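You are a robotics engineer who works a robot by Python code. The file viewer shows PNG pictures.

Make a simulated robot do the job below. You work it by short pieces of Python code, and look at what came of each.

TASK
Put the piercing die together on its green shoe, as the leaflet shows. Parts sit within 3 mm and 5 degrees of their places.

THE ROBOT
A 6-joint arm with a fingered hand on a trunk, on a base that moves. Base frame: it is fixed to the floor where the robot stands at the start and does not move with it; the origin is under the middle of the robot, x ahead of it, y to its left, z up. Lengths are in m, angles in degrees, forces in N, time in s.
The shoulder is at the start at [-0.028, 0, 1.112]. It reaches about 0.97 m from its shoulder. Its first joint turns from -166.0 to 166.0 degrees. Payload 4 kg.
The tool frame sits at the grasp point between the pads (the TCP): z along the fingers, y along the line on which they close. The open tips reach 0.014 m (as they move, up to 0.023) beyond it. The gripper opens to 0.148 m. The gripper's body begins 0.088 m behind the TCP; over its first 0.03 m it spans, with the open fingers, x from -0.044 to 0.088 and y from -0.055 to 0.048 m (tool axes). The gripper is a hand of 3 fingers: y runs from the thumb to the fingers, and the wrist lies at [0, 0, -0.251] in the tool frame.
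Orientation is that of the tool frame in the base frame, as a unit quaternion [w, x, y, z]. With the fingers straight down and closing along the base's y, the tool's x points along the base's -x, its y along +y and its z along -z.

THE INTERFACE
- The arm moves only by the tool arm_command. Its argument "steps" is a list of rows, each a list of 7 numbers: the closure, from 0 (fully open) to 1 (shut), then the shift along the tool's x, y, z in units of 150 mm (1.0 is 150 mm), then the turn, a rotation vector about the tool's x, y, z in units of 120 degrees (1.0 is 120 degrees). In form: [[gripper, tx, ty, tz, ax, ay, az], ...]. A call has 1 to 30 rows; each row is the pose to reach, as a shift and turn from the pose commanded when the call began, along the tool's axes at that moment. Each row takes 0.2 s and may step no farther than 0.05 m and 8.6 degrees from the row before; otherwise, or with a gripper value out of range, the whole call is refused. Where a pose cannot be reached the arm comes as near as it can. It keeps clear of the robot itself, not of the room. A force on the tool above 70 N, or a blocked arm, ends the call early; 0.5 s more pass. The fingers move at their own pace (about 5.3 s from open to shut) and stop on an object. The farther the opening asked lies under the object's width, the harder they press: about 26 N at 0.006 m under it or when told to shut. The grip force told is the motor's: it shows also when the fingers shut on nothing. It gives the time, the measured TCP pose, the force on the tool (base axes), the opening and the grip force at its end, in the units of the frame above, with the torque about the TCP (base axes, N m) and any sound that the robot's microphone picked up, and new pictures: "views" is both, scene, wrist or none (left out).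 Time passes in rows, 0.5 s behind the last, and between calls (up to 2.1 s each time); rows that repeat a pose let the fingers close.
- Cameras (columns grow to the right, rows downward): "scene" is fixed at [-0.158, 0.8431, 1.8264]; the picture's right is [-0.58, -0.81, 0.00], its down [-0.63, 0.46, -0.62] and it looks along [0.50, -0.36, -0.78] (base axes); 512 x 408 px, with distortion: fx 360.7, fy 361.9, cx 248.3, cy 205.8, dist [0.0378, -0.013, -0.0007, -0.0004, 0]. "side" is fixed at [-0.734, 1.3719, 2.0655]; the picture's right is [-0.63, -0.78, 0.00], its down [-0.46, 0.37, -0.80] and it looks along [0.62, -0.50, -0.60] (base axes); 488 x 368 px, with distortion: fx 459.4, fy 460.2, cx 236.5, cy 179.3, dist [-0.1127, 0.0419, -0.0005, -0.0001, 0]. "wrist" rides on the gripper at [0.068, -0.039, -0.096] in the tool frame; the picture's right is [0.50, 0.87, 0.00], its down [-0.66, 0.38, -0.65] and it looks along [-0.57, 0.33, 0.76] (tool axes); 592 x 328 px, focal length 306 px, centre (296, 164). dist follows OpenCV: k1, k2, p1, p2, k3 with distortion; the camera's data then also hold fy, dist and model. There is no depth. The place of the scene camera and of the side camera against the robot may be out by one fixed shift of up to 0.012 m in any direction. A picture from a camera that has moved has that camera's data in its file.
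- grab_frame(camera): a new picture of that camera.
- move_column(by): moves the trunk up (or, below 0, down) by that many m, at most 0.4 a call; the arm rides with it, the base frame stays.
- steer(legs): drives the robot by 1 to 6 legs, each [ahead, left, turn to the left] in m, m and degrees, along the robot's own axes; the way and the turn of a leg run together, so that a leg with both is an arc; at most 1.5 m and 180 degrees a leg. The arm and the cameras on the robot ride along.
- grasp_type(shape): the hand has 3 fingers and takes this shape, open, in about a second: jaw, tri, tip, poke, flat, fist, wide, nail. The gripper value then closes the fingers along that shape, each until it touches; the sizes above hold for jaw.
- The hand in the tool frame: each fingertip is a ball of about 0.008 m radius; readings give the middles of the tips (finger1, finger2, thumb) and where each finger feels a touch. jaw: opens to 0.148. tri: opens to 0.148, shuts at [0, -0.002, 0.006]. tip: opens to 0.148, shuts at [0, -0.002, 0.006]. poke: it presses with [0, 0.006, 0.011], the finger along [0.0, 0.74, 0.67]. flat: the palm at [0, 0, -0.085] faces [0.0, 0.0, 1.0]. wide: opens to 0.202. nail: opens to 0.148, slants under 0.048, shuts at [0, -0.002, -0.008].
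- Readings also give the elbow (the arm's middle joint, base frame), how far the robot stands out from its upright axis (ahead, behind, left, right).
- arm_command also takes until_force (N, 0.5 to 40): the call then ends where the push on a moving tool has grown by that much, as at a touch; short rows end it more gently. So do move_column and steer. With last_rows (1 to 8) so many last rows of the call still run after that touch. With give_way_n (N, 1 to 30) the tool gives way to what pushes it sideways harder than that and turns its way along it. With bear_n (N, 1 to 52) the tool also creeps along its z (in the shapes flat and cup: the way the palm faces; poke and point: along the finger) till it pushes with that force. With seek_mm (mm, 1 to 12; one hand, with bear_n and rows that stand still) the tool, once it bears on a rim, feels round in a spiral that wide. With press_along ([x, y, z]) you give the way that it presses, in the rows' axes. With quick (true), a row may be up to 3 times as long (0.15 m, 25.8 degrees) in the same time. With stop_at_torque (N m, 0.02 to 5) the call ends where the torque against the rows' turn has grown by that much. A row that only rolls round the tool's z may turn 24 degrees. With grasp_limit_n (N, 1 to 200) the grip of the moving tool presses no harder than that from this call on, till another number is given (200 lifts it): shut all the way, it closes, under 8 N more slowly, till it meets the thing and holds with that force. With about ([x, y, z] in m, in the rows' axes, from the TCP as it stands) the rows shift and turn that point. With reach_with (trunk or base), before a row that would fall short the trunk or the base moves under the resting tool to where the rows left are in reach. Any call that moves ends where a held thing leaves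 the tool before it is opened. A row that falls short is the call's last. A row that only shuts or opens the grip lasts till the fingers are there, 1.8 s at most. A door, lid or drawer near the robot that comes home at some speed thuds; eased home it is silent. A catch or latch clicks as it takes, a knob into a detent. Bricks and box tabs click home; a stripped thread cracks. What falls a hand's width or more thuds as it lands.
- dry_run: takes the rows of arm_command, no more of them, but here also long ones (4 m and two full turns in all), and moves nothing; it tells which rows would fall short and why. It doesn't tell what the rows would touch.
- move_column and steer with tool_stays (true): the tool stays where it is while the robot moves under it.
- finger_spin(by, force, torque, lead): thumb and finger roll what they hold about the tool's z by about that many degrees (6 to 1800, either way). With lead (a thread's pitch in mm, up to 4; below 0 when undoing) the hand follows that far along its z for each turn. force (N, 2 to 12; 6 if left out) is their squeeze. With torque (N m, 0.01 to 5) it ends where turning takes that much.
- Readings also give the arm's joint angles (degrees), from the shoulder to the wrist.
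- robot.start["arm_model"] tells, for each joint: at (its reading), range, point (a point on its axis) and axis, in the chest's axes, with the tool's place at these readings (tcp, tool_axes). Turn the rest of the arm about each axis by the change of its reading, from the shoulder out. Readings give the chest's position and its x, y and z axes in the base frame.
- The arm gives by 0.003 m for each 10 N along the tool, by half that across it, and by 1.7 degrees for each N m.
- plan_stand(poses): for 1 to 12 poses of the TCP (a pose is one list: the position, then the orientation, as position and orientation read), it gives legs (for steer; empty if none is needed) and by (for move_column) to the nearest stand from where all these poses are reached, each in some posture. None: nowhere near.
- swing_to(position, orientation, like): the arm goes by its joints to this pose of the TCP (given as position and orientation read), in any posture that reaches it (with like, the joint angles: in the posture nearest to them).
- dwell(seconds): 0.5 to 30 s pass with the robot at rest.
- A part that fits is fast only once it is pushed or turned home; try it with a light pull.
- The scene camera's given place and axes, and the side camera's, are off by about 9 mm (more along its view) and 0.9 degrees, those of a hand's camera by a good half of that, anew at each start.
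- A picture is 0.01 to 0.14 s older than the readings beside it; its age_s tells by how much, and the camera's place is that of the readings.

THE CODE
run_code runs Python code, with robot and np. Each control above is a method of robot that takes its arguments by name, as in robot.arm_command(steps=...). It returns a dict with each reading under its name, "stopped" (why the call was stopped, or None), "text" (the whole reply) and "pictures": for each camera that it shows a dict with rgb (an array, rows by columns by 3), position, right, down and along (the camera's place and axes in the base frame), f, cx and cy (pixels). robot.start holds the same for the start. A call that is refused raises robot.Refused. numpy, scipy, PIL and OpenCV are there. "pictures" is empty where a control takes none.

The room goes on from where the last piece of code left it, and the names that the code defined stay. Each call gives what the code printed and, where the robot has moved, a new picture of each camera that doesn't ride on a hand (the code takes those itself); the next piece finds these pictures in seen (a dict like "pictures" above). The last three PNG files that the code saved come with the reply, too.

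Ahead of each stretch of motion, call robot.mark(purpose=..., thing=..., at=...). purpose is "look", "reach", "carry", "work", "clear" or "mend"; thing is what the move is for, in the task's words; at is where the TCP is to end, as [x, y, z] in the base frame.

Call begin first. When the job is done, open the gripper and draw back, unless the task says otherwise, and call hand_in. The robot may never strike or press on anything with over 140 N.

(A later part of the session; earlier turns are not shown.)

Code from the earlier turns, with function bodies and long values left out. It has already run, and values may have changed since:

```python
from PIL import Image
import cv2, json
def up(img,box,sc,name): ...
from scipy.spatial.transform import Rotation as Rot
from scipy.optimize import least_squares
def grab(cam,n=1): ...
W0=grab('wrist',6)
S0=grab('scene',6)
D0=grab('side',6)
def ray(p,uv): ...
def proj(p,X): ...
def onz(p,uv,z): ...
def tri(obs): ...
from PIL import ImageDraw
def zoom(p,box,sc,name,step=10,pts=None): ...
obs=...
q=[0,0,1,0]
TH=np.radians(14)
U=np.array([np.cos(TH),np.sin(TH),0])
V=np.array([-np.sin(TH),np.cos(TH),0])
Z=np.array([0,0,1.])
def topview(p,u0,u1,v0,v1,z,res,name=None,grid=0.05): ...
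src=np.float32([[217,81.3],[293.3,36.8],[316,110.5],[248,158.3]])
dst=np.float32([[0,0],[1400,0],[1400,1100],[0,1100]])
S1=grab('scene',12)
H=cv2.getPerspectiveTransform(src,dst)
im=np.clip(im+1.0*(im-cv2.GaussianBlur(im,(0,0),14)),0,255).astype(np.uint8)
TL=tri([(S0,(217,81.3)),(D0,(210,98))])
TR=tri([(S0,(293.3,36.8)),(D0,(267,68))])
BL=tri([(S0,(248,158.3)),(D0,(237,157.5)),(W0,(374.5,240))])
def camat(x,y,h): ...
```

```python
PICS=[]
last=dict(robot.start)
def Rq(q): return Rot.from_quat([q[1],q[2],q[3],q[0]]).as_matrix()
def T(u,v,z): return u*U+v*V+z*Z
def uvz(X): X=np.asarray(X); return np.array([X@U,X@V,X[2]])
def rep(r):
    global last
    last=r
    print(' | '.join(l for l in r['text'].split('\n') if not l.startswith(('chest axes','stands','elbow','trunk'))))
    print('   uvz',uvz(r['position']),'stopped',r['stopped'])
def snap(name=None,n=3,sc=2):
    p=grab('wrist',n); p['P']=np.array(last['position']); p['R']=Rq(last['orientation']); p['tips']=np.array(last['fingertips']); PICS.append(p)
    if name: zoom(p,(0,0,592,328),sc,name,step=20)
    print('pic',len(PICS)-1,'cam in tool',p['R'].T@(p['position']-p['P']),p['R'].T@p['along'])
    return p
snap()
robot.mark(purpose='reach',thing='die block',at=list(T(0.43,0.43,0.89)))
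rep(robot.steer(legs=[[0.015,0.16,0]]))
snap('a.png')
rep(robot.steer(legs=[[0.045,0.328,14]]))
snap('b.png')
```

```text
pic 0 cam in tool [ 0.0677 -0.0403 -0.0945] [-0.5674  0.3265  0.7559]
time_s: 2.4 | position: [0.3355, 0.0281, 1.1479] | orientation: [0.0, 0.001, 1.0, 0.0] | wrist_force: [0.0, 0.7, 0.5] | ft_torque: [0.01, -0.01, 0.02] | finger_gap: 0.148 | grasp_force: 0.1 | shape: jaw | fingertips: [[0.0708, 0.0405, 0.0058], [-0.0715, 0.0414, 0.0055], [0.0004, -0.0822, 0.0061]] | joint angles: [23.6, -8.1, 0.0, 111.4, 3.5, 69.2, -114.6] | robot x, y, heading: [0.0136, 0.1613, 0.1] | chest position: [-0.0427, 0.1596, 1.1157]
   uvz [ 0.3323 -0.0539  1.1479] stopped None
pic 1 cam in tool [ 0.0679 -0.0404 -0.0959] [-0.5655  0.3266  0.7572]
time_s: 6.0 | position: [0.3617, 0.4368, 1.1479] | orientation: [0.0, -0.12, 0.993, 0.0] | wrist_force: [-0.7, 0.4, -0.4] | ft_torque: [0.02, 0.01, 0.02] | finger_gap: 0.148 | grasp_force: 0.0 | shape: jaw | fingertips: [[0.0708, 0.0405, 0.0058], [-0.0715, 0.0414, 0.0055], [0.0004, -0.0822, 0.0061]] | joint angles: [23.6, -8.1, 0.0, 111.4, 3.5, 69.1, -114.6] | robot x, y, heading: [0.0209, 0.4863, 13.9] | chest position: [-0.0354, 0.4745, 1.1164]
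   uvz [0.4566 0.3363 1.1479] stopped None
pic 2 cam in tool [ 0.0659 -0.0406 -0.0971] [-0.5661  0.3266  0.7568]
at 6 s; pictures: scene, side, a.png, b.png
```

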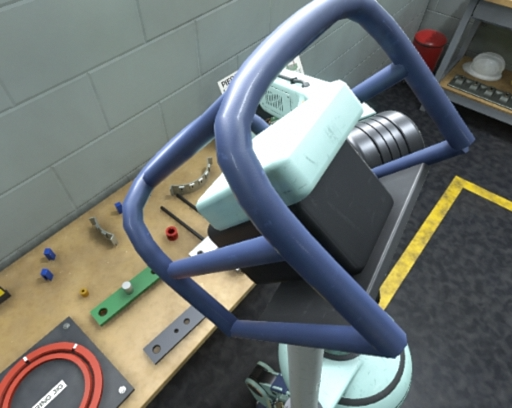

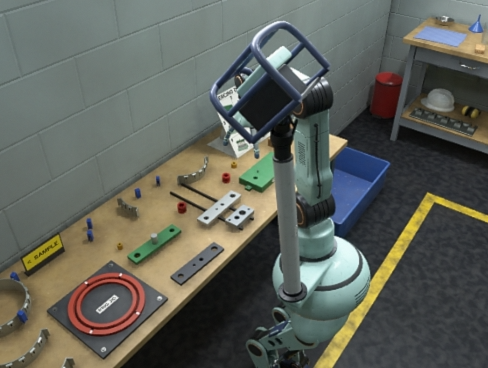

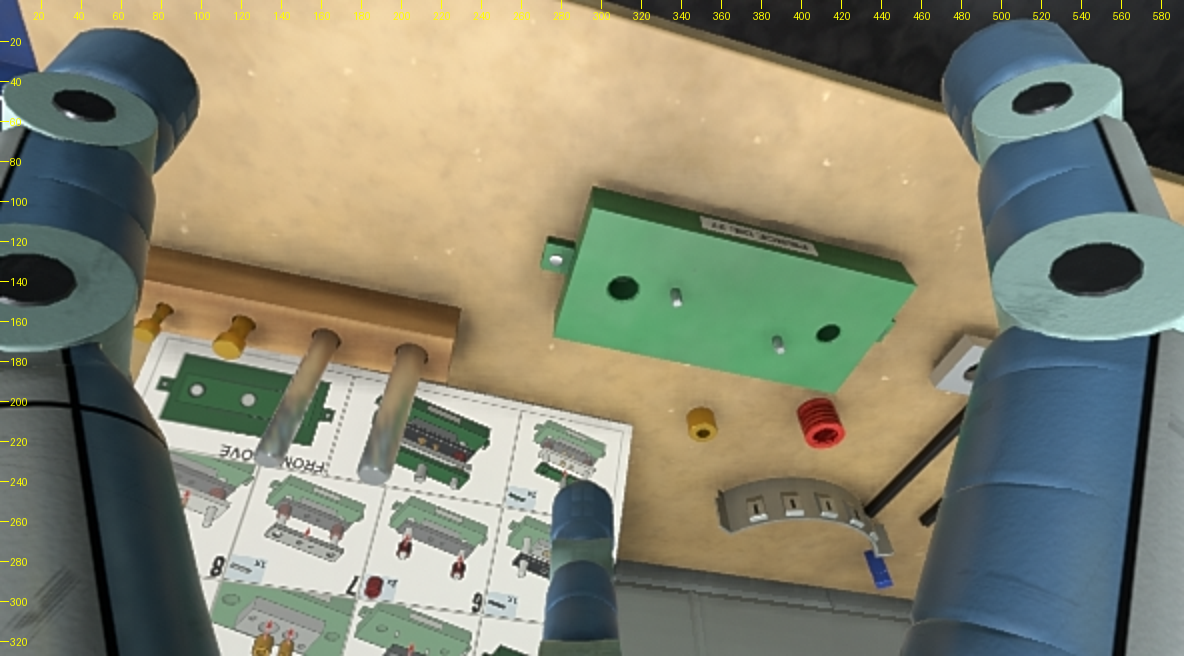

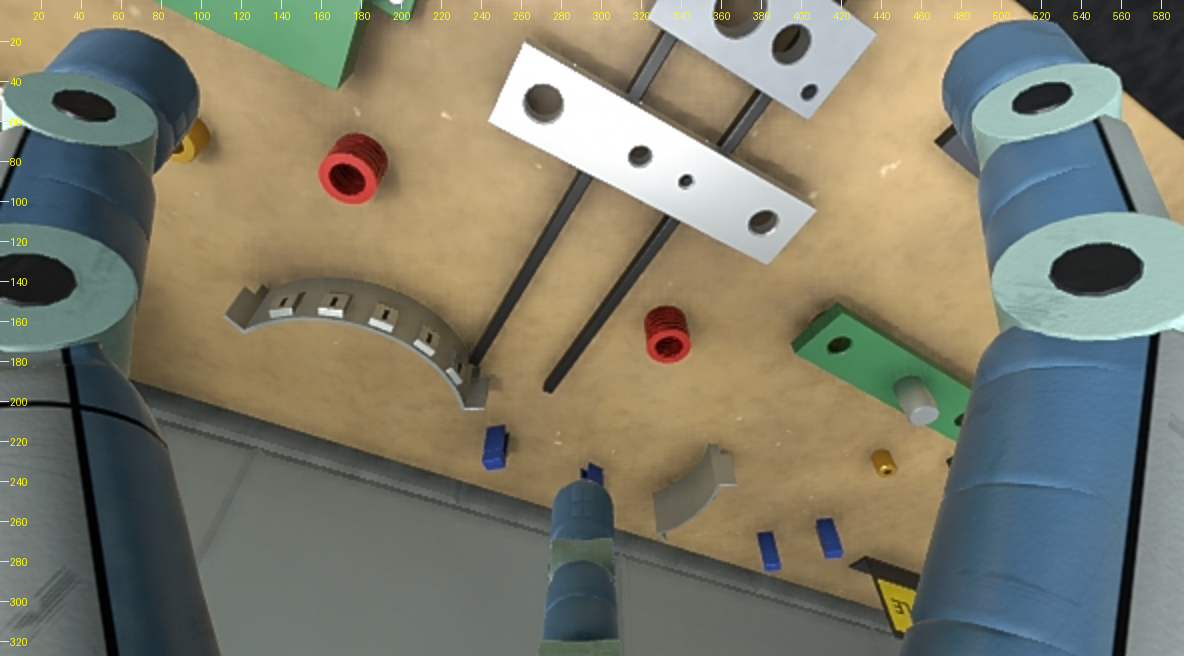

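```python
R0=np.array([[-1.,0,0],[0,1,0],[0,0,-1]])
def Ryaw(psi): return Rot.from_euler('z',psi,degrees=True).as_matrix()@R0
cmd={'P':np.array([0.3617,0.4368,1.1482]),'R':Ryaw(13.85),'g':0.0}
LOG=[]
def rowof(P,R,g):
    return [float(np.clip(g,0,1))]+list(cmd['R'].T@(P-cmd['P'])/0.15)+list(Rot.from_matrix(cmd['R'].T@R).as_rotvec(degrees=True)/120)
def path(way,R=None,g=None,step=0.04,blend=0.04,rspan=(0,1),gspan=(0,1),nmin=1,ease=True):
    """rounded polyline from the commanded pose through way points"""
    R=cmd['R'] if R is None else R; g=cmd['g'] if g is None else g
    W=[cmd['P']]+[np.array(w,float) for w in way]; pts=[W[0]]
    for i in range(1,len(W)-1):
        a,b,c=W[i-1],W[i],W[i+1]; la,lc=np.linalg.norm(a-b),np.linalg.norm(c-b)
        r=min(blend,la/2,lc/2); p0=b+(a-b)/la*r; p2=b+(c-b)/lc*r
        pts+=[(1-t)**2*p0+2*t*(1-t)*b+t*t*p2 for t in np.linspace(0,1,9)]
    pts.append(W[-1]); pts=np.array(pts)
    s=np.r_[0,np.cumsum(np.linalg.norm(np.diff(pts,axis=0),axis=1)+1e-9)]; L=s[-1]
    rv=Rot.from_matrix(R@cmd['R'].T).as_rotvec()
    n=nmin
    while True:
        t=np.linspace(0,1,n+1); e=t-0.6*np.sin(2*np.pi*t)/(2*np.pi)*0.75-0.15*np.sin(4*np.pi*t)/(4*np.pi) if ease else t
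        fr=np.clip((e-rspan[0])/(rspan[1]-rspan[0]),0,1); fg=np.clip((t-gspan[0])/(gspan[1]-gspan[0]),0,1)
        if np.diff(e).max()*L<=step and np.diff(fr).max()*np.degrees(np.linalg.norm(rv))<=8.4: break
        n+=1
    return [(np.array([np.interp(e[i]*L,s,pts[:,k]) for k in range(3)]),Rot.from_rotvec(rv*fr[i]).as_matrix()@cmd['R'],cmd['g']+(g-cmd['g'])*fg[i]) for i in range(1,n+1)]
def run(ps,**kw):
    rows=[rowof(*p) for p in ps]
    r=robot.arm_command(steps=rows,**kw); rep(r)
    cmd['P'],cmd['R'],cmd['g']=ps[-1]
    free=not(r['stopped'] or 'bear_n' in kw or 'give_way_n' in kw)
    print('   rows',len(rows),'meas-cmd mm',uvz(np.array(r['position'])-cmd['P'])*1000,'rot',uvz(Rot.from_matrix(Rq(r['orientation'])@cmd['R'].T).as_rotvec(degrees=True)),'F uvz',uvz(r['wrist_force']))
    LOG.append((dict(cmd),{k:v for k,v in r.items() if k!='pictures'},free))
    if not free: cmd['P']=np.array(r['position'])
    return r
def go(way,R=None,g=None,kw={},**k): return run(path(way,R,g,**k),**kw)
def dry(way,R=None,g=None,**k):
    ps=path(way,R,g,**k); print(len(ps),robot.dry_run(steps=[rowof(*p) for p in ps][-30:])['text'])
dry([T(0.44,0.435,1.03),T(0.44,0.435,0.88)],Ryaw(-76))
dry([T(0.685,0.805,0.875)],Ryaw(-30))
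dry([T(0.53,0.11,0.90)],Ryaw(-76))
print(robot.dry_run(steps=[rowof(T(0.44,0.435,1.02),Ryaw(-76),0.25)]).keys())
```

```text
15 every row is in reach
fingertips at the last pose, as now bent (base frame): [[0.345, 0.608, 0.874], [0.379, 0.47, 0.874], [0.242, 0.509, 0.874]]
20 every row is in reach
fingertips at the last pose, as now bent (base frame): [[0.429, 1.018, 0.869], [0.552, 0.947, 0.869], [0.429, 0.876, 0.869]]
15 every row is in reach
fingertips at the last pose, as now bent (base frame): [[0.511, 0.314, 0.894], [0.545, 0.177, 0.894], [0.409, 0.216, 0.894]]
dict_keys(['stopped', 'text', 'every row is in reach', 'fingertips at the last pose, as now bent (base frame)', 'pictures'])
at 6 s; pictures: scene, side
```

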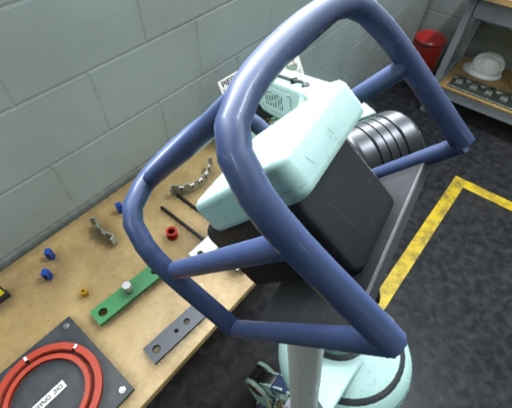

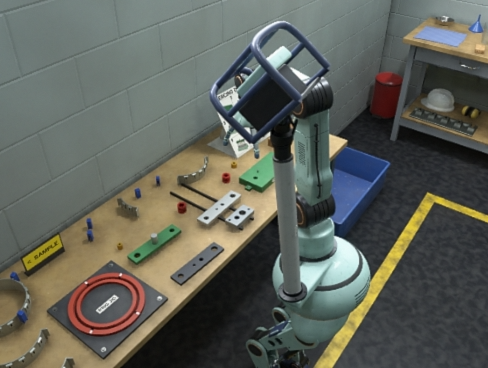

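```python
robot.mark(purpose='reach',thing='die block',at=list(T(0.44,0.43,0.885)))
go([T(0.44,0.42,1.03)],Ryaw(-76),0.28)
snap('a.png')
```

```text
time_s: 9.3 | position: [0.3252, 0.5144, 1.0307] | orientation: [0.001, 0.616, 0.788, 0.0] | wrist_force: [-0.5, -0.8, -0.1] | ft_torque: [-0.04, 0.0, 0.0] | finger_gap: 0.1082 | grasp_force: 0.0 | shape: jaw | fingertips: [[0.0539, 0.0304, 0.0057], [-0.0525, 0.0308, 0.0065], [-0.0004, -0.0616, 0.007]] | joint angles: [9.0, -6.1, 0.0, 130.1, 1.7, 47.6, -10.1] | joints allow a turn about the tool's z of: [180.0, -160.0] | robot x, y, heading: [0.0209, 0.4865, 13.9] | chest position: [-0.0356, 0.475, 1.1164]
   uvz [0.44   0.4204 1.0307] stopped None
   rows 15 meas-cmd mm [-0.0152  0.4471  0.7   ] rot [-0.0903 -0.0705 -0.0313] F uvz [-0.6787 -0.6553 -0.1   ]
pic 3 cam in tool [ 0.0666 -0.0371 -0.0957] [-0.5666  0.3279  0.7559]
at 9 s; pictures: scene, side, a.png
```

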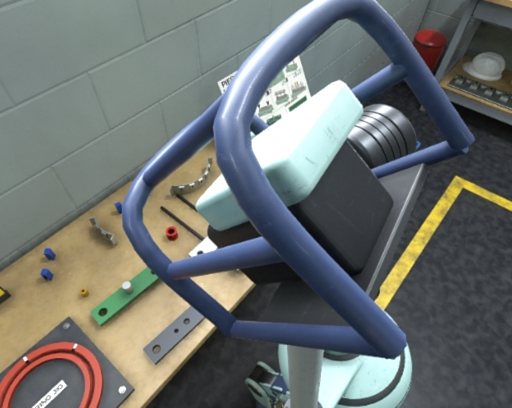

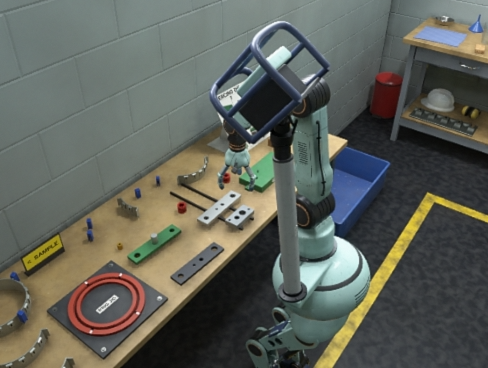

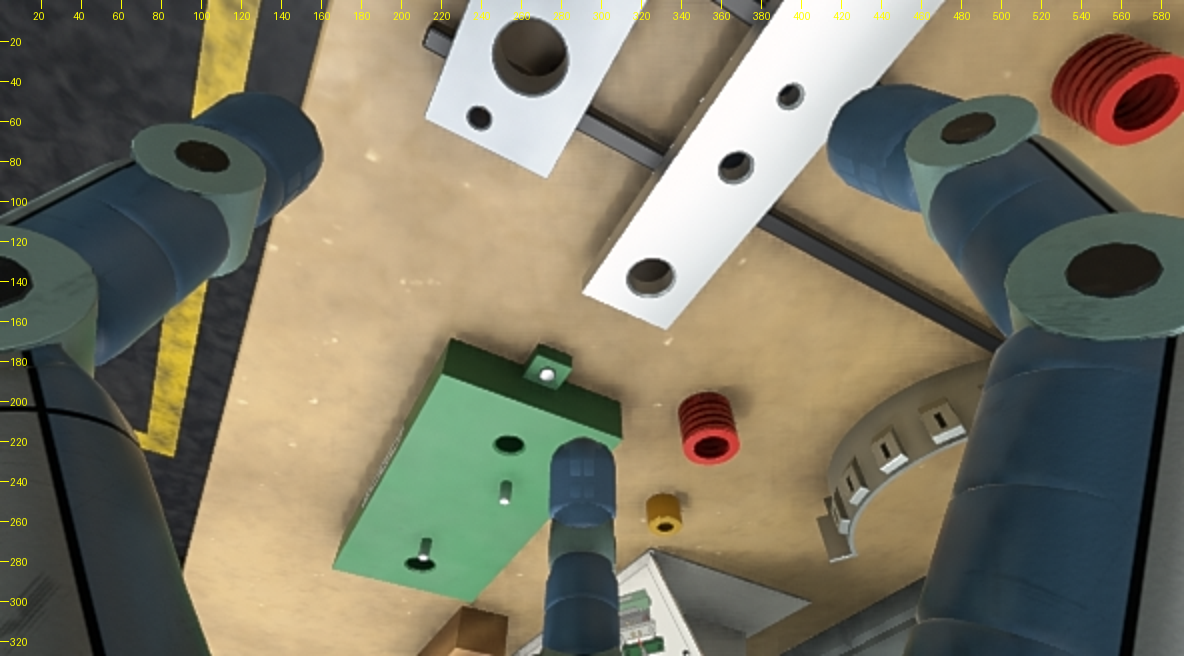

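```python
MT=np.stack([U,V,Z])  # base -> table axes
for p in PICS: p['Pt']=MT@p['P']; p['Rt']=MT@p['R']
Rc0=Rot.from_matrix([p['R'].T@np.stack([p['right'],p['down'],p['along']],1) for p in PICS]).mean().as_matrix()
tc0=np.array([0.0677,-0.0391,-0.0958]); F=305.9
PO={0:{'shB':(387,187.5),'shS':(474,205.5),'btnA':(408,244.5),'sprA':(464,247),'shNR':(379,157),'shFR':(351.5,206.5),'shFL':(473,229),'pilS':(245,268),'punB':(215,216),'punS':(180.5,209.5)},
1:{'shB':(311.2,143.7),'shS':(413.7,166.2),'dR':(337.7,150.5),'dL':(389.5,174),'shNR':(295,103),'shFR':(276.5,167.7),'shFL':(417.5,195.7),'shNL':(457.5,142),'btnA':(351,215.7),'sprA':(411.5,215.7),'pilS':(134,229),'punB':(113.5,173.5)},
2:{'shFL':(169,44.5),'sprA':(173,88),'ppB':(271.3,51.2),'pp1':(319.5,77.7),'pp2':(342.5,90.2),'ppNR':(261.5,20.5),'ppFR':(243,59.7),'sprB':(333.5,172.2)},
3:{'ppB':(325,138),'pp1':(367.5,83),'pp2':(394.7,47.5),'ppNR':(290.5,145.7),'ppFR':(332.7,164.2),'shS':(254.2,221.7),'shB':(209.7,281.5),'shNL':(220.5,184.5),'shFL':(310.5,218.5),'shNR':(165.5,283),'shFR':(235,300),'sprA':(355.5,223),'btnA':(332,262.5),'sprB':(573,48),'dL':(252,249.5),'dR':(211.5,278)}}
names=sorted({k for o in PO.values() for k in o})
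X0=np.array([MT@tri([(PICS[i],o[k]) for i,o in PO.items() if k in o])[0] for k in names])
def res(x):
    tc=tc0+x[:3]; Rc=Rc0@Rot.from_rotvec(x[3:6]).as_matrix(); X=x[6+24:].reshape(-1,3); r=[x[:3]/0.003,x[3:6]/0.006]
    for i,o in PO.items():
        d=x[6+6*i:12+6*i]; r+=[d[:3]/0.0005,d[3:]/0.001]
        R=Rot.from_rotvec(d[3:]).as_matrix()@PICS[i]['Rt']; C=PICS[i]['Pt']+d[:3]+R@tc
        for k,uv in o.items():
            c=(R@Rc).T@(X[names.index(k)]-C); r.append((F*c[:2]/c[2]+[295.5,163.5]-uv)/0.4)
    return np.concatenate(r)
sol=least_squares(res,np.r_[np.zeros(30),X0.ravel()],x_scale=0.001)
sd=np.sqrt(np.diag(np.linalg.inv(sol.jac.T@sol.jac)))
print(sol.x[:6],sd[:6],np.sqrt(np.mean(sol.fun**2)))
for k,X in zip(names,sol.x[30:].reshape(-1,3)): print(k,X)
```

```text
[-0.0005  0.004   0.      0.0048  0.0018  0.0042] [0.0013 0.0011 0.003  0.0023 0.0034 0.0019] 0.5658731762967267
btnA [0.6627 0.1526 0.8706]
dL [0.529  0.1581 0.8942]
dR [0.507  0.0635 0.8945]
pilS [ 0.617  -0.182   1.0032]
pp1 [0.5217 0.4141 0.8754]
pp2 [0.5213 0.4498 0.8755]
ppB [0.5221 0.3454 0.8748]
ppFR [0.549  0.3199 0.8743]
ppNR [0.4963 0.32   0.8754]
punB [ 0.6159 -0.2417  0.9188]
punS [ 1.3906 -0.436   0.3043]
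shB [0.5145 0.0263 0.8806]
shFL [0.5716 0.237  0.8812]
shFR [ 0.574  -0.0126  0.8808]
shNL [0.4536 0.2352 0.8792]
shNR [ 0.4564 -0.0154  0.8796]
shS [0.5132 0.196  0.8808]
sprA [0.6259 0.2562 0.8802]
sprB [0.6483 0.5219 0.8755]
at 9 s; pictures: none, as the robot has not moved
```

```python
from scipy.ndimage import map_coordinates
PV={};PR={}
def setp(n,v,s=0.01,mean=None): PV[n]=float(v); PR[n]=(float(v if mean is None else mean),s)
class Tr(dict):
    def __init__(s): s.used=set()
    def __getitem__(s,k): s.used.add(k); return PV[k]
def rv2(v): return cv2.Rodrigues(np.array(v,float))[0]
for i,k in enumerate('xyz'): setp('he.'+k,sol.x[i],0.003,0); setp('he.r'+k,sol.x[3+i],0.006,0)
setp('he.f',1,0.001)
def regpic(i,sp=0.0005,sr=0.001):
    p=PICS[i]; p['Pt']=MT@p['P']; p['Rt']=MT@p['R']
    for k in 'xyz': setp(f'c{i}.{k}',0,sp); setp(f'c{i}.r{k}',0,sr)
    a=cv2.GaussianBlur(p['rgb'].astype(np.float32),(0,0),1.0)
    m=((a[...,2]>1.45*a[...,0]+4)&(a[...,2]>1.1*a[...,1])).astype(np.uint8)
    m=cv2.morphologyEx(m,cv2.MORPH_OPEN,np.ones((3,3)))
    mm=np.zeros_like(m)
    for c in cv2.findContours(m,cv2.RETR_EXTERNAL,cv2.CHAIN_APPROX_SIMPLE)[0]:
        if cv2.contourArea(c)>150: cv2.drawContours(mm,[c],0,1,-1)
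    p['mask']=cv2.dilate(mm,np.ones((7,7))); p['f32']=cv2.GaussianBlur(p['rgb'].astype(np.float32),(0,0),0.5)
    for pts in ([(0,105),(50,110),(110,328),(0,328)],[(592,100),(505,110),(452,328),(592,328)],[(272,262),(310,262),(312,328),(268,328)]): cv2.fillPoly(p['mask'],[np.array(pts)],1)
def toolpose(Q,i):
    p=PICS[i]; return p['Pt']+[Q[f'c{i}.{k}'] for k in 'xyz'],rv2([Q[f'c{i}.r{k}'] for k in 'xyz'])@p['Rt']
def cam(Q,i,held=False):
    t=tc0+[Q['he.'+k] for k in 'xyz']; Rc=Rc0@rv2([Q['he.r'+k] for k in 'xyz'])
    if held: return t,Rc
    P,R=toolpose(Q,i); return P+R@t,R@Rc
HELD={}
def setobj(o,P,yaw=0,sp=0.01,st=0.0003,sy=0.05,held=None):
    for k,v in zip('xyz',P): setp(f'{o}.{k}',v,sp)
    setp(o+'.rx',0,st);setp(o+'.ry',0,st);setp(o+'.rz',np.radians(yaw),sy)
    if held is not None: HELD[o]=held
def opose(Q,o):
    R=rv2([Q[o+'.rx'],Q[o+'.ry'],0])@rv2([0,0,Q[o+'.rz']])
    if o in HELD: R=HELD[o]@R
    return np.array([Q[f'{o}.{k}'] for k in 'xyz']),R
def val(Q,e):
    if isinstance(e,str): return -Q[e[1:]] if e[0]=='-' else Q[e]
    return e
def curve(Q,i,o,c,t):
    C,Rc=cam(Q,i,o in HELD); P,R=opose(Q,o); a=[val(Q,e) for e in c[1:]]
    if c[0] in('circ','near','far'):
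        if c[0]=='circ': an=2*np.pi*t
        else:
            Cl=R.T@(C-P); an=np.arctan2(Cl[1]-a[1],Cl[0]-a[0])+(t-.5)*2.7+(np.pi if c[0]=='far' else 0)
        X=np.stack([a[0]+a[3]*np.cos(an),a[1]+a[3]*np.sin(an),a[2]+0*t],1)
    elif c[0]=='line': X=np.array(a[:3])+t[:,None]*(np.array(a[3:])-a[:3])
    elif c[0]=='sil':  # x,y,z0,z1,r,side
        Cl=R.T@(C-P); d=Cl[:2]-a[:2]; an=np.arctan2(d[1],d[0])+a[5]*np.arccos(a[4]/np.linalg.norm(d))
        X=np.stack([a[0]+a[4]*np.cos(an)+0*t,a[1]+a[4]*np.sin(an)+0*t,a[2]+(a[3]-a[2])*t],1)
    c=(X@R.T+P-C)@Rc
    return F*Q['he.f']*c[:,:2]/np.maximum(c[:,2:],1e-3)+[295.5,163.5]
OBS={}
def measure(i,o,cs,w=3,thr=7,excl=()):
    p=PICS[i]
    for c in cs:
        x=curve(PV,i,o,c,np.linspace(0,1,30)); L=np.linalg.norm(np.diff(x,axis=0),axis=1).sum()
        n=int(np.clip(L/3,6,50)); t=(np.arange(n)+.5)/n
        x=curve(PV,i,o,c,t); d=curve(PV,i,o,c,t+1e-4)-x; nr=np.stack([d[:,1],-d[:,0]],1); nr/=np.linalg.norm(nr,axis=1)[:,None]+1e-12
        s=np.arange(-w-.5,w+.51,.25); g=x[:,None]+s[None,:,None]*nr[:,None]
        ok=(g[...,0].min(1)>1)&(g[...,0].max(1)<590)&(g[...,1].min(1)>1)&(g[...,1].max(1)<326)
        ok&=map_coordinates(p['mask'],[x[:,1],x[:,0]],order=0,mode='nearest')==0
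        for b in list(excl)+p.get('excl',[]): ok&=~((x[:,0]>b[0])&(x[:,0]<b[2])&(x[:,1]>b[1])&(x[:,1]<b[3]))
        I=np.stack([map_coordinates(p['f32'][...,k],[g[...,1],g[...,0]],order=1,mode='nearest') for k in range(3)],-1)
        G=np.linalg.norm(I[:,4:]-I[:,:-4],axis=2); ss=s[2:-2]; j=(G*np.exp(-.5*(ss/(1.2*w))**2)).argmax(1)
        ok&=(G[np.arange(n),j]>thr)&(j>0)&(j<len(ss)-1)
        wt=np.clip(G-0.6*G[np.arange(n),j][:,None],0,None)*(abs(ss[None]-ss[j][:,None])<=1.01); off=(wt*ss).sum(1)/(wt.sum(1)+1e-9)
        if ok.sum()>=2: OBS[(i,o,c)]=(t[ok],(x+off[:,None]*nr)[ok],nr[ok])
        else: OBS.pop((i,o,c),None)
def oresid(Q,k): t,m,nr=OBS[k]; return ((curve(Q,*k,t)-m)*nr).sum(1)
SD={}
def solve(keys=None,free=None,it=4,sig=0.8,cs=0.7):
    keys=list(OBS) if keys is None else [k for k in keys if k in OBS]; dep={}
    for k in keys:
        q=Tr(); oresid(q,k); dep[k]=sorted(n for n in q.used if free is None or free(n))
    nm=sorted({n for d in dep.values() for n in d}); ix={n:i for i,n in enumerate(nm)}
    for _ in range(it):
        A=np.diag([1/PR[n][1]**2 for n in nm]); b=np.array([(PV[n]-PR[n][0])/PR[n][1]**2 for n in nm]); al=[]
        for k in keys:
            r=oresid(PV,k); al.append(r); J=[]
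            if not dep[k]: continue
            for n in dep[k]:
                PV[n]+=1e-6; J.append((oresid(PV,k)-r)/1e-6); PV[n]-=1e-6
            J=np.array(J); wt=1/(1+(r/cs)**2)/sig**2; ii=[ix[n] for n in dep[k]]
            A[np.ix_(ii,ii)]+=(J*wt)@J.T; b[ii]+=(J*wt)@r
        d=-np.linalg.solve(A,b)
        for n,e in zip(nm,d): PV[n]+=e
    SD.update(zip(nm,np.sqrt(np.diag(np.linalg.inv(A))))); return np.median(abs(np.concatenate(al)))
def show(*pre):
    for q in pre: print(q,' '.join('%s=%.1f(%.1f)'%(n[len(q)+1:],PV[n]*1000,SD.get(n,0)*1000) for n in PV if n.startswith(q+'.')))
def overlay(i,name,box=(0,0,592,328),sc=3,extra=()):
    im=Image.fromarray(PICS[i]['rgb']).crop(box); im=im.resize((im.width*sc,im.height*sc),Image.BICUBIC); d=ImageDraw.Draw(im)
    for k in OBS:
        if k[0]==i:
            for x,r in zip((curve(PV,*k,OBS[k][0])-box[:2]+.5)*sc,oresid(PV,k)): d.ellipse([x[0]-1,x[1]-1,x[0]+1,x[1]+1],fill=(0,255,255) if abs(r)<1 else (255,0,255))
    for o,cs in extra:
        for c in cs:
            for x in (curve(PV,i,o,c,np.linspace(0,1,30))-box[:2]+.5)*sc:
                if abs(x).max()<1e4: d.ellipse([x[0]-1,x[1]-1,x[0]+1,x[1]+1],fill=(255,0,0))
    im.save(name); return im
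def rect(s,z=0): a,b=s+'.a',s+'.b'; return [('line',a,'-'+b,z,a,b,z),('line','-'+a,'-'+b,z,'-'+a,b,z),('line','-'+a,b,z,a,b,z),('line','-'+a,'-'+b,z,a,'-'+b,z)]
def shape(s,sd=0.002,**k):
    for n,v in k.items(): setp(f'{s}.{n}',v/1000,sd)
M={}
setobj('shoe',[0.5139,0.1111,0.8805],0.4); shape('S',a=59,b=125,p=85,rB=10.5,rS=9,du=11.5,dv=47,dh=14,dr=2.8)
M['shoe']=rect('S')+[('circ',0,'-S.p',0,'S.rB'),('circ',0,'S.p',0,'S.rS')]
setobj('pp',[0.5217,0.4305,0.875],0.4); shape('P',a=26.5,b=110,rB=11.5,rS=9.5,v1=-17,v2=19,r1=7,r2=5)
M['pp']=rect('P')+[('circ',0,'-S.p',0,'P.rB'),('circ',0,'S.p',0,'P.rS'),('circ',0,'P.v1',0,'P.r1'),('circ',0,'P.v2',0,'P.r2')]
for i in range(4): regpic(i)
def back(i,uv,z):
    C,R=cam(PV,i); v=R@np.r_[(np.array(uv)-[295.5,163.5])/F/PV['he.f'],1]; return C+v*(z-C[2])/v[2]
def fit(items,ws=(4,2.5,1.5),free=None,glob=False,**k):
    for w in ws:
        for i,o,cs in items: measure(i,o,cs,w,**k)
        e=solve(None if glob else [(i,o,c) for i,o,cs in items for c in cs],free,cs=max(0.6,w/3))
    print('median px',e)
fit([(i,'shoe',M['shoe']) for i in range(4)]+[(i,'pp',M['pp']) for i in (2,3)])
show('he','shoe','S','pp','P','c0','c1','c2','c3')
for z in (0.875,0.88,0.885):
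    print(z,[back(2,x,z)[:2] for x in [(395.2,21.2),(404,45.7),(403.7,59),(437.5,16.2)]],[back(3,x,z)[:2] for x in [(264.7,28.5),(239.2,58.5),(273,88.5),(212,58.5)]])
overlay(3,'a.png',(140,0,480,328),4); overlay(1,'b.png',(260,80,480,230),6)
```

```text
median px 0.11114180749369636
he x=-0.4(0.8) rx=6.5(1.7) y=3.0(0.9) ry=1.6(1.7) z=-0.1(2.8) rz=6.8(1.4) f=1000.1(1.0)
shoe x=513.1(0.6) y=110.1(0.6) z=880.3(2.9) rx=-0.0(0.3) ry=0.0(0.3) rz=4.9(1.8)
S a=59.7(0.1) b=124.6(0.2) p=85.0(0.3) rB=11.2(0.3) rS=8.9(0.3) du=11.5(0.0) dv=47.0(0.0) dh=14.0(0.0) dr=2.8(0.0)
pp x=521.5(0.6) y=429.5(0.7) z=874.5(2.9) rx=-0.0(0.3) ry=0.0(0.3) rz=4.2(2.0)
P a=26.3(0.1) b=110.2(0.3) rB=12.2(0.2) rS=9.8(0.4) v1=-15.9(0.3) v2=20.0(0.4) r1=7.8(0.2) r2=5.3(0.2)
c0 x=0.2(0.5) rx=-0.0(0.9) y=-0.0(0.5) ry=-0.1(0.9) z=0.0(0.5) rz=-0.1(0.9)
c1 x=-0.1(0.4) rx=-0.1(0.9) y=-0.0(0.4) ry=0.2(0.9) z=-0.1(0.4) rz=0.1(0.9)
c2 x=-0.1(0.5) rx=0.0(1.0) y=0.1(0.5) ry=0.0(1.0) z=0.0(0.5) rz=0.3(0.9)
c3 x=0.0(0.5) rx=0.1(0.9) y=-0.0(0.5) ry=-0.1(1.0) z=0.0(0.4) rz=-0.4(0.9)
0.875 [array([0.4215, 0.4516]), array([0.4374, 0.4795]), array([0.4499, 0.4904]), array([0.394 , 0.4896])] [array([0.4218, 0.4109]), array([0.4137, 0.3788]), array([0.4507, 0.3684]), array([0.394 , 0.3676])]
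0.88 [array([0.4211, 0.4496]), array([0.4368, 0.4771]), array([0.449 , 0.4878]), array([0.3939, 0.487 ])] [array([0.4214, 0.4125]), array([0.4135, 0.381 ]), array([0.4497, 0.3708]), array([0.3942, 0.37  ])]
0.885 [array([0.4206, 0.4475]), array([0.4361, 0.4746]), array([0.4482, 0.4852]), array([0.3939, 0.4845])] [array([0.421, 0.414]), array([0.4133, 0.3832]), array([0.4488, 0.3732]), array([0.3944, 0.3724])]
at 9 s; pictures: a.png, b.png
```

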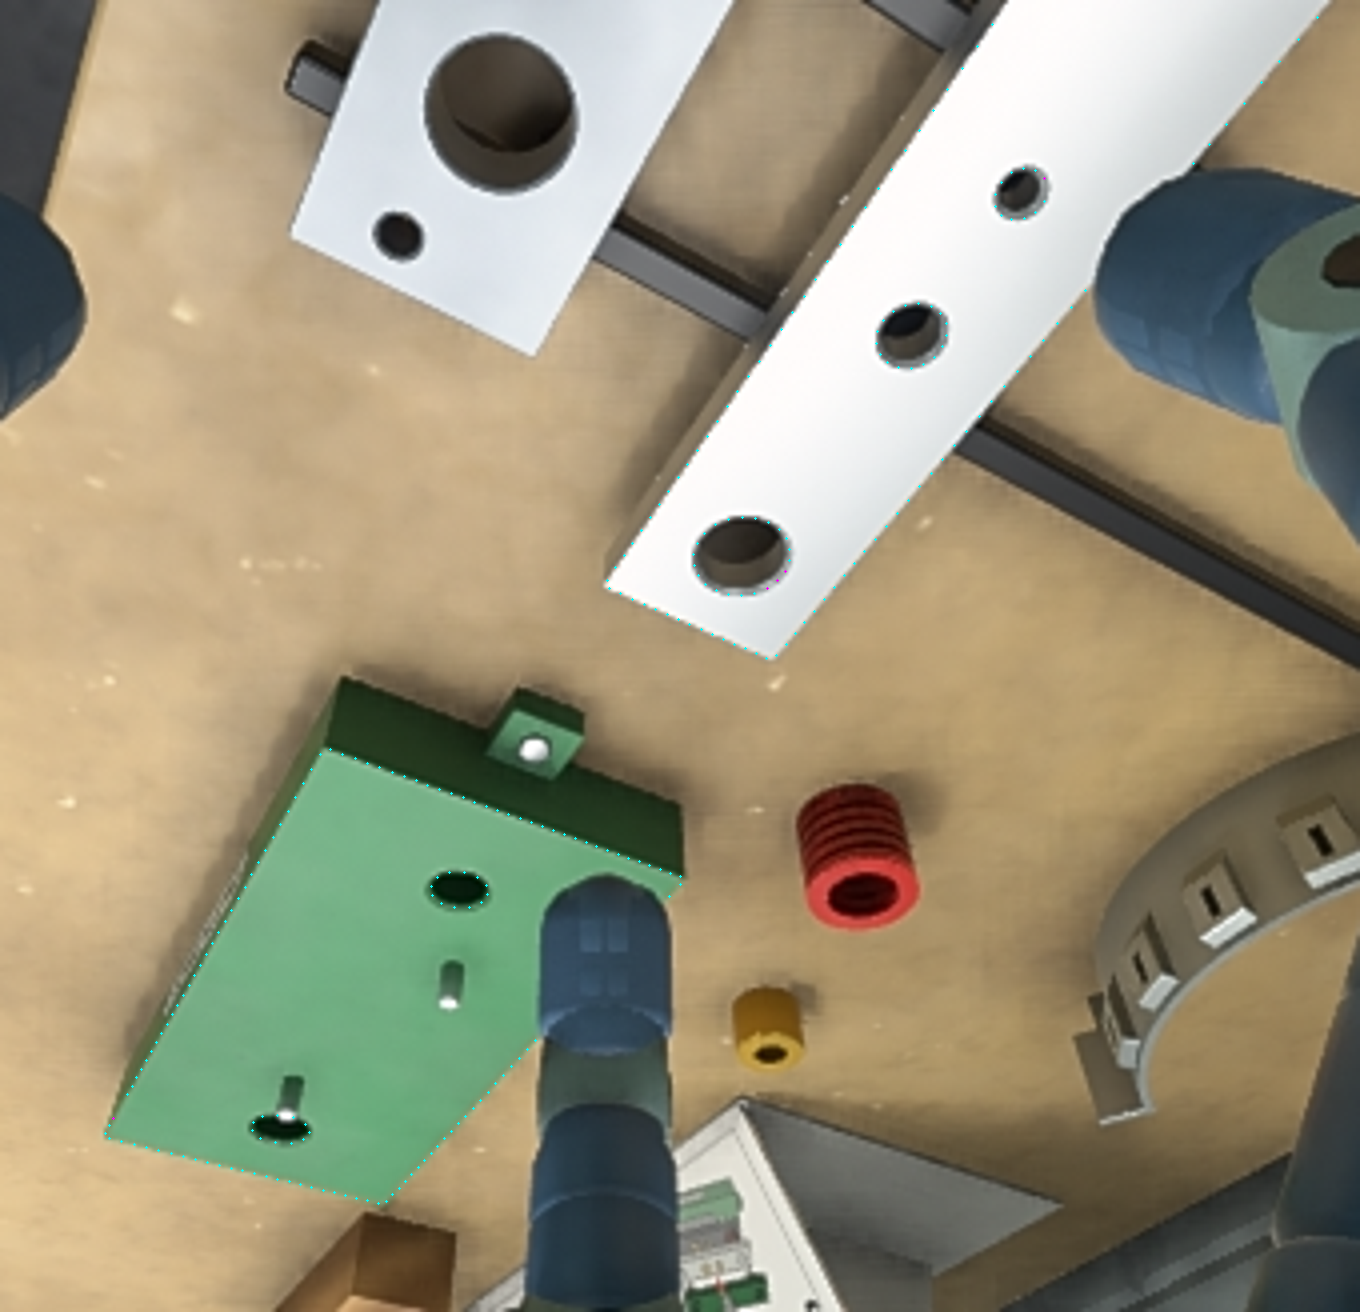

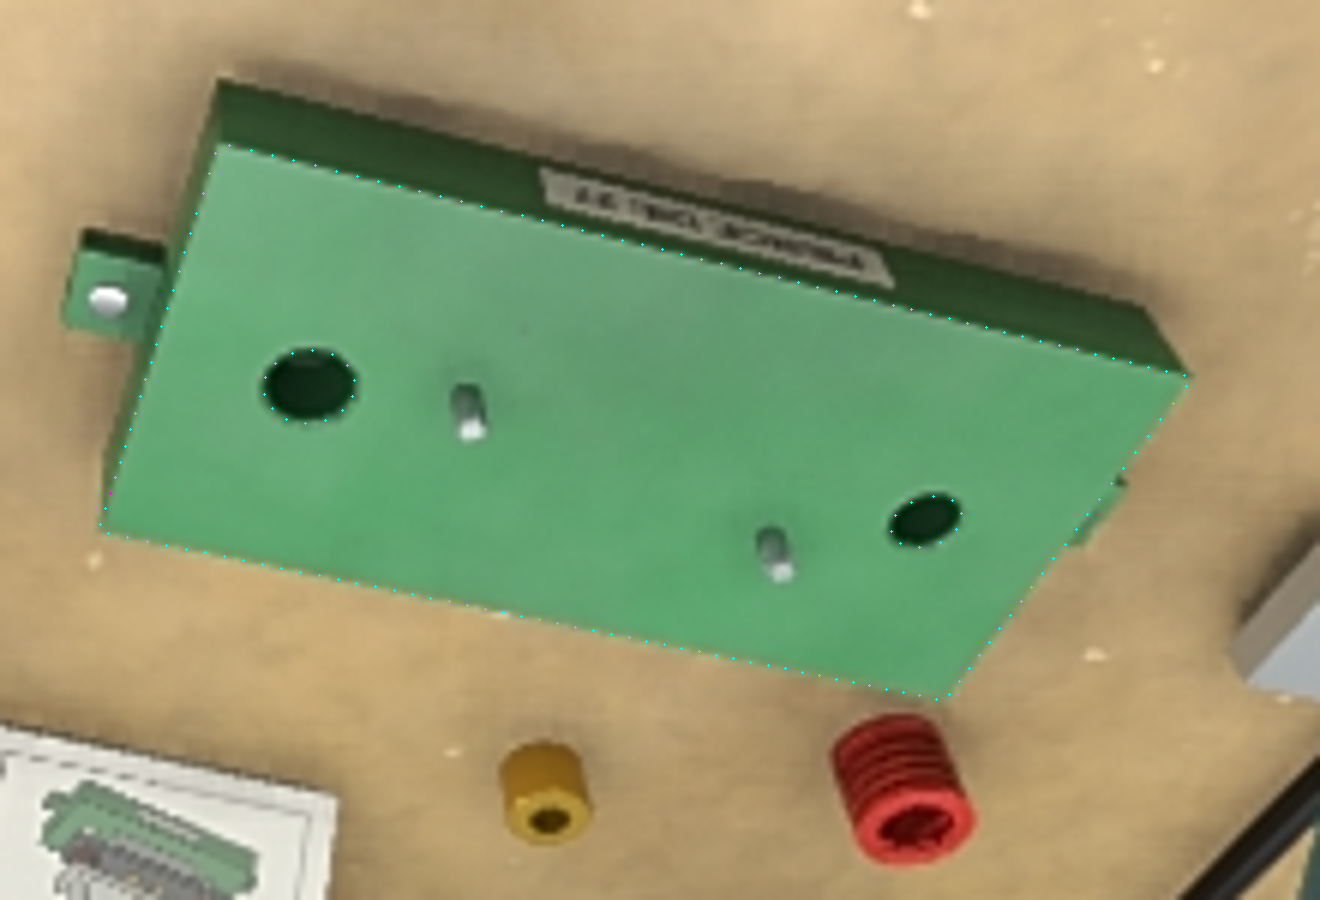

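```python
setobj('blk',[0.4215,0.429,0.881],0.25); shape('B',a=27.7,b=58,rd=4,r1=13,r2=10,h=22)
M['blk']=rect('B')+[('circ',0,'P.v1',0,'B.r1'),('circ',0,'P.v2',0,'B.r2'),('circ','-S.du','-S.dv',0,'B.rd'),('circ','S.du','S.dv',0,'B.rd')]
shape('S',h=30)
M['dow']=[('sil',a,b,0.002,0.011,'S.dr',s) for a,b in(('S.du','S.dv'),('-S.du','-S.dv')) for s in(1,-1)]
nearbot=('line','-S.a','-S.b','-S.h','-S.a','S.b','-S.h'); leftbot=('line','-S.a','S.b','-S.h','S.a','S.b','-S.h')
def cyl(s,hole=True): return [('circ',0,0,0,s+'.r'),('near',0,0,'-'+s+'.h',s+'.r'),('sil',0,0,-0.002,'-'+s+'.h',s+'.r',1),('sil',0,0,-0.002,'-'+s+'.h',s+'.r',-1)]+([('circ',0,0,0,s+'.ri')] if hole else [])
setobj('btnA',[0.662,0.152,0.8705]); shape('A',r=11,ri=5.5,h=20); M['btnA']=cyl('A')
setobj('sprA',[0.625,0.2555,0.879]); shape('G',r=18,ri=11,h=28); M['sprA']=cyl('G')
setobj('sprB',[0.6475,0.521,0.877]); shape('H',r=18,ri=11,h=28); M['sprB']=cyl('H')
fit([(i,'blk',M['blk']) for i in (2,3)]+[(i,'shoe',[nearbot]) for i in(0,1)]+[(3,'shoe',[leftbot])]+[(i,'btnA',M['btnA']) for i in(0,1,3)]+[(i,'sprA',M['sprA']) for i in(1,2,3)]+[(i,'sprB',M['sprB']) for i in(2,3)],ws=(2.5,2,1.5),glob=True)
fit([(i,'shoe',M['dow']) for i in(0,1,3)],ws=(1.5,),glob=True)
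show('he','shoe','S','blk','B','P','btnA','A','sprA','G','sprB','H')
def tipdraw(i,name,sc=3):
    im=overlay(i,name,sc=sc); d=ImageDraw.Draw(im); C,Rc=cam(PV,i,True)
    for t in PICS[i]['tips']:
        v=t-C; v/=np.linalg.norm(v); a=np.cross(v,[0,0,1]);a/=np.linalg.norm(a);b=np.cross(v,a)
        for an in np.linspace(0,6.28,40):
            c=(t+0.008*(a*np.cos(an)+b*np.sin(an))-C)@Rc; x=(F*c[:2]/c[2]+[296,164])*sc; d.ellipse([x[0]-1,x[1]-1,x[0]+1,x[1]+1],fill=(255,0,0))
    im.save(name)
tipdraw(3,'a.png');tipdraw(2,'b.png')
```

```text
median px 0.12415524324098463
median px 0.12426681181423294
he x=-0.2(0.8) rx=5.8(1.4) y=3.5(0.8) ry=0.9(1.5) z=0.4(2.4) rz=6.8(1.3) f=1000.0(1.0)
shoe x=513.1(0.6) y=110.4(0.6) z=880.2(2.5) rx=-0.0(0.3) ry=-0.0(0.3) rz=5.0(1.7)
S a=59.7(0.1) b=124.7(0.2) p=85.0(0.2) rB=11.2(0.3) rS=8.9(0.3) du=7.9(0.2) dv=47.1(0.3) dh=14.0(0.0) dr=3.5(0.2) h=31.0(0.3)
blk x=421.7(0.6) y=429.4(0.6) z=882.6(2.5) rx=0.0(0.3) ry=0.0(0.3) rz=5.2(2.8)
B a=27.7(0.1) b=57.6(0.3) rd=4.8(0.3) r1=14.4(0.1) r2=10.6(0.2) h=22.0(0.0)
P a=26.2(0.1) b=110.1(0.3) rB=12.2(0.2) rS=9.8(0.4) v1=-16.1(0.2) v2=19.8(0.3) r1=7.7(0.2) r2=5.3(0.2)
btnA x=662.1(0.7) y=151.8(0.6) z=870.1(2.5) rx=0.0(0.3) ry=0.0(0.3) rz=-0.0(50.0)
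A r=13.3(0.2) ri=6.0(0.5) h=20.5(0.6)
sprA x=625.6(0.6) y=255.9(0.6) z=880.1(2.5) rx=-0.0(0.3) ry=-0.0(0.3) rz=0.0(50.0)
G r=17.8(0.1) ri=11.1(0.2) h=30.9(0.5)
sprB x=645.4(1.0) y=519.5(0.7) z=880.2(2.6) rx=-0.0(0.3) ry=-0.0(0.3) rz=0.1(50.0)
H r=17.8(0.1) ri=11.4(0.1) h=31.4(0.4)
at 9 s; pictures: a.png, b.png
```

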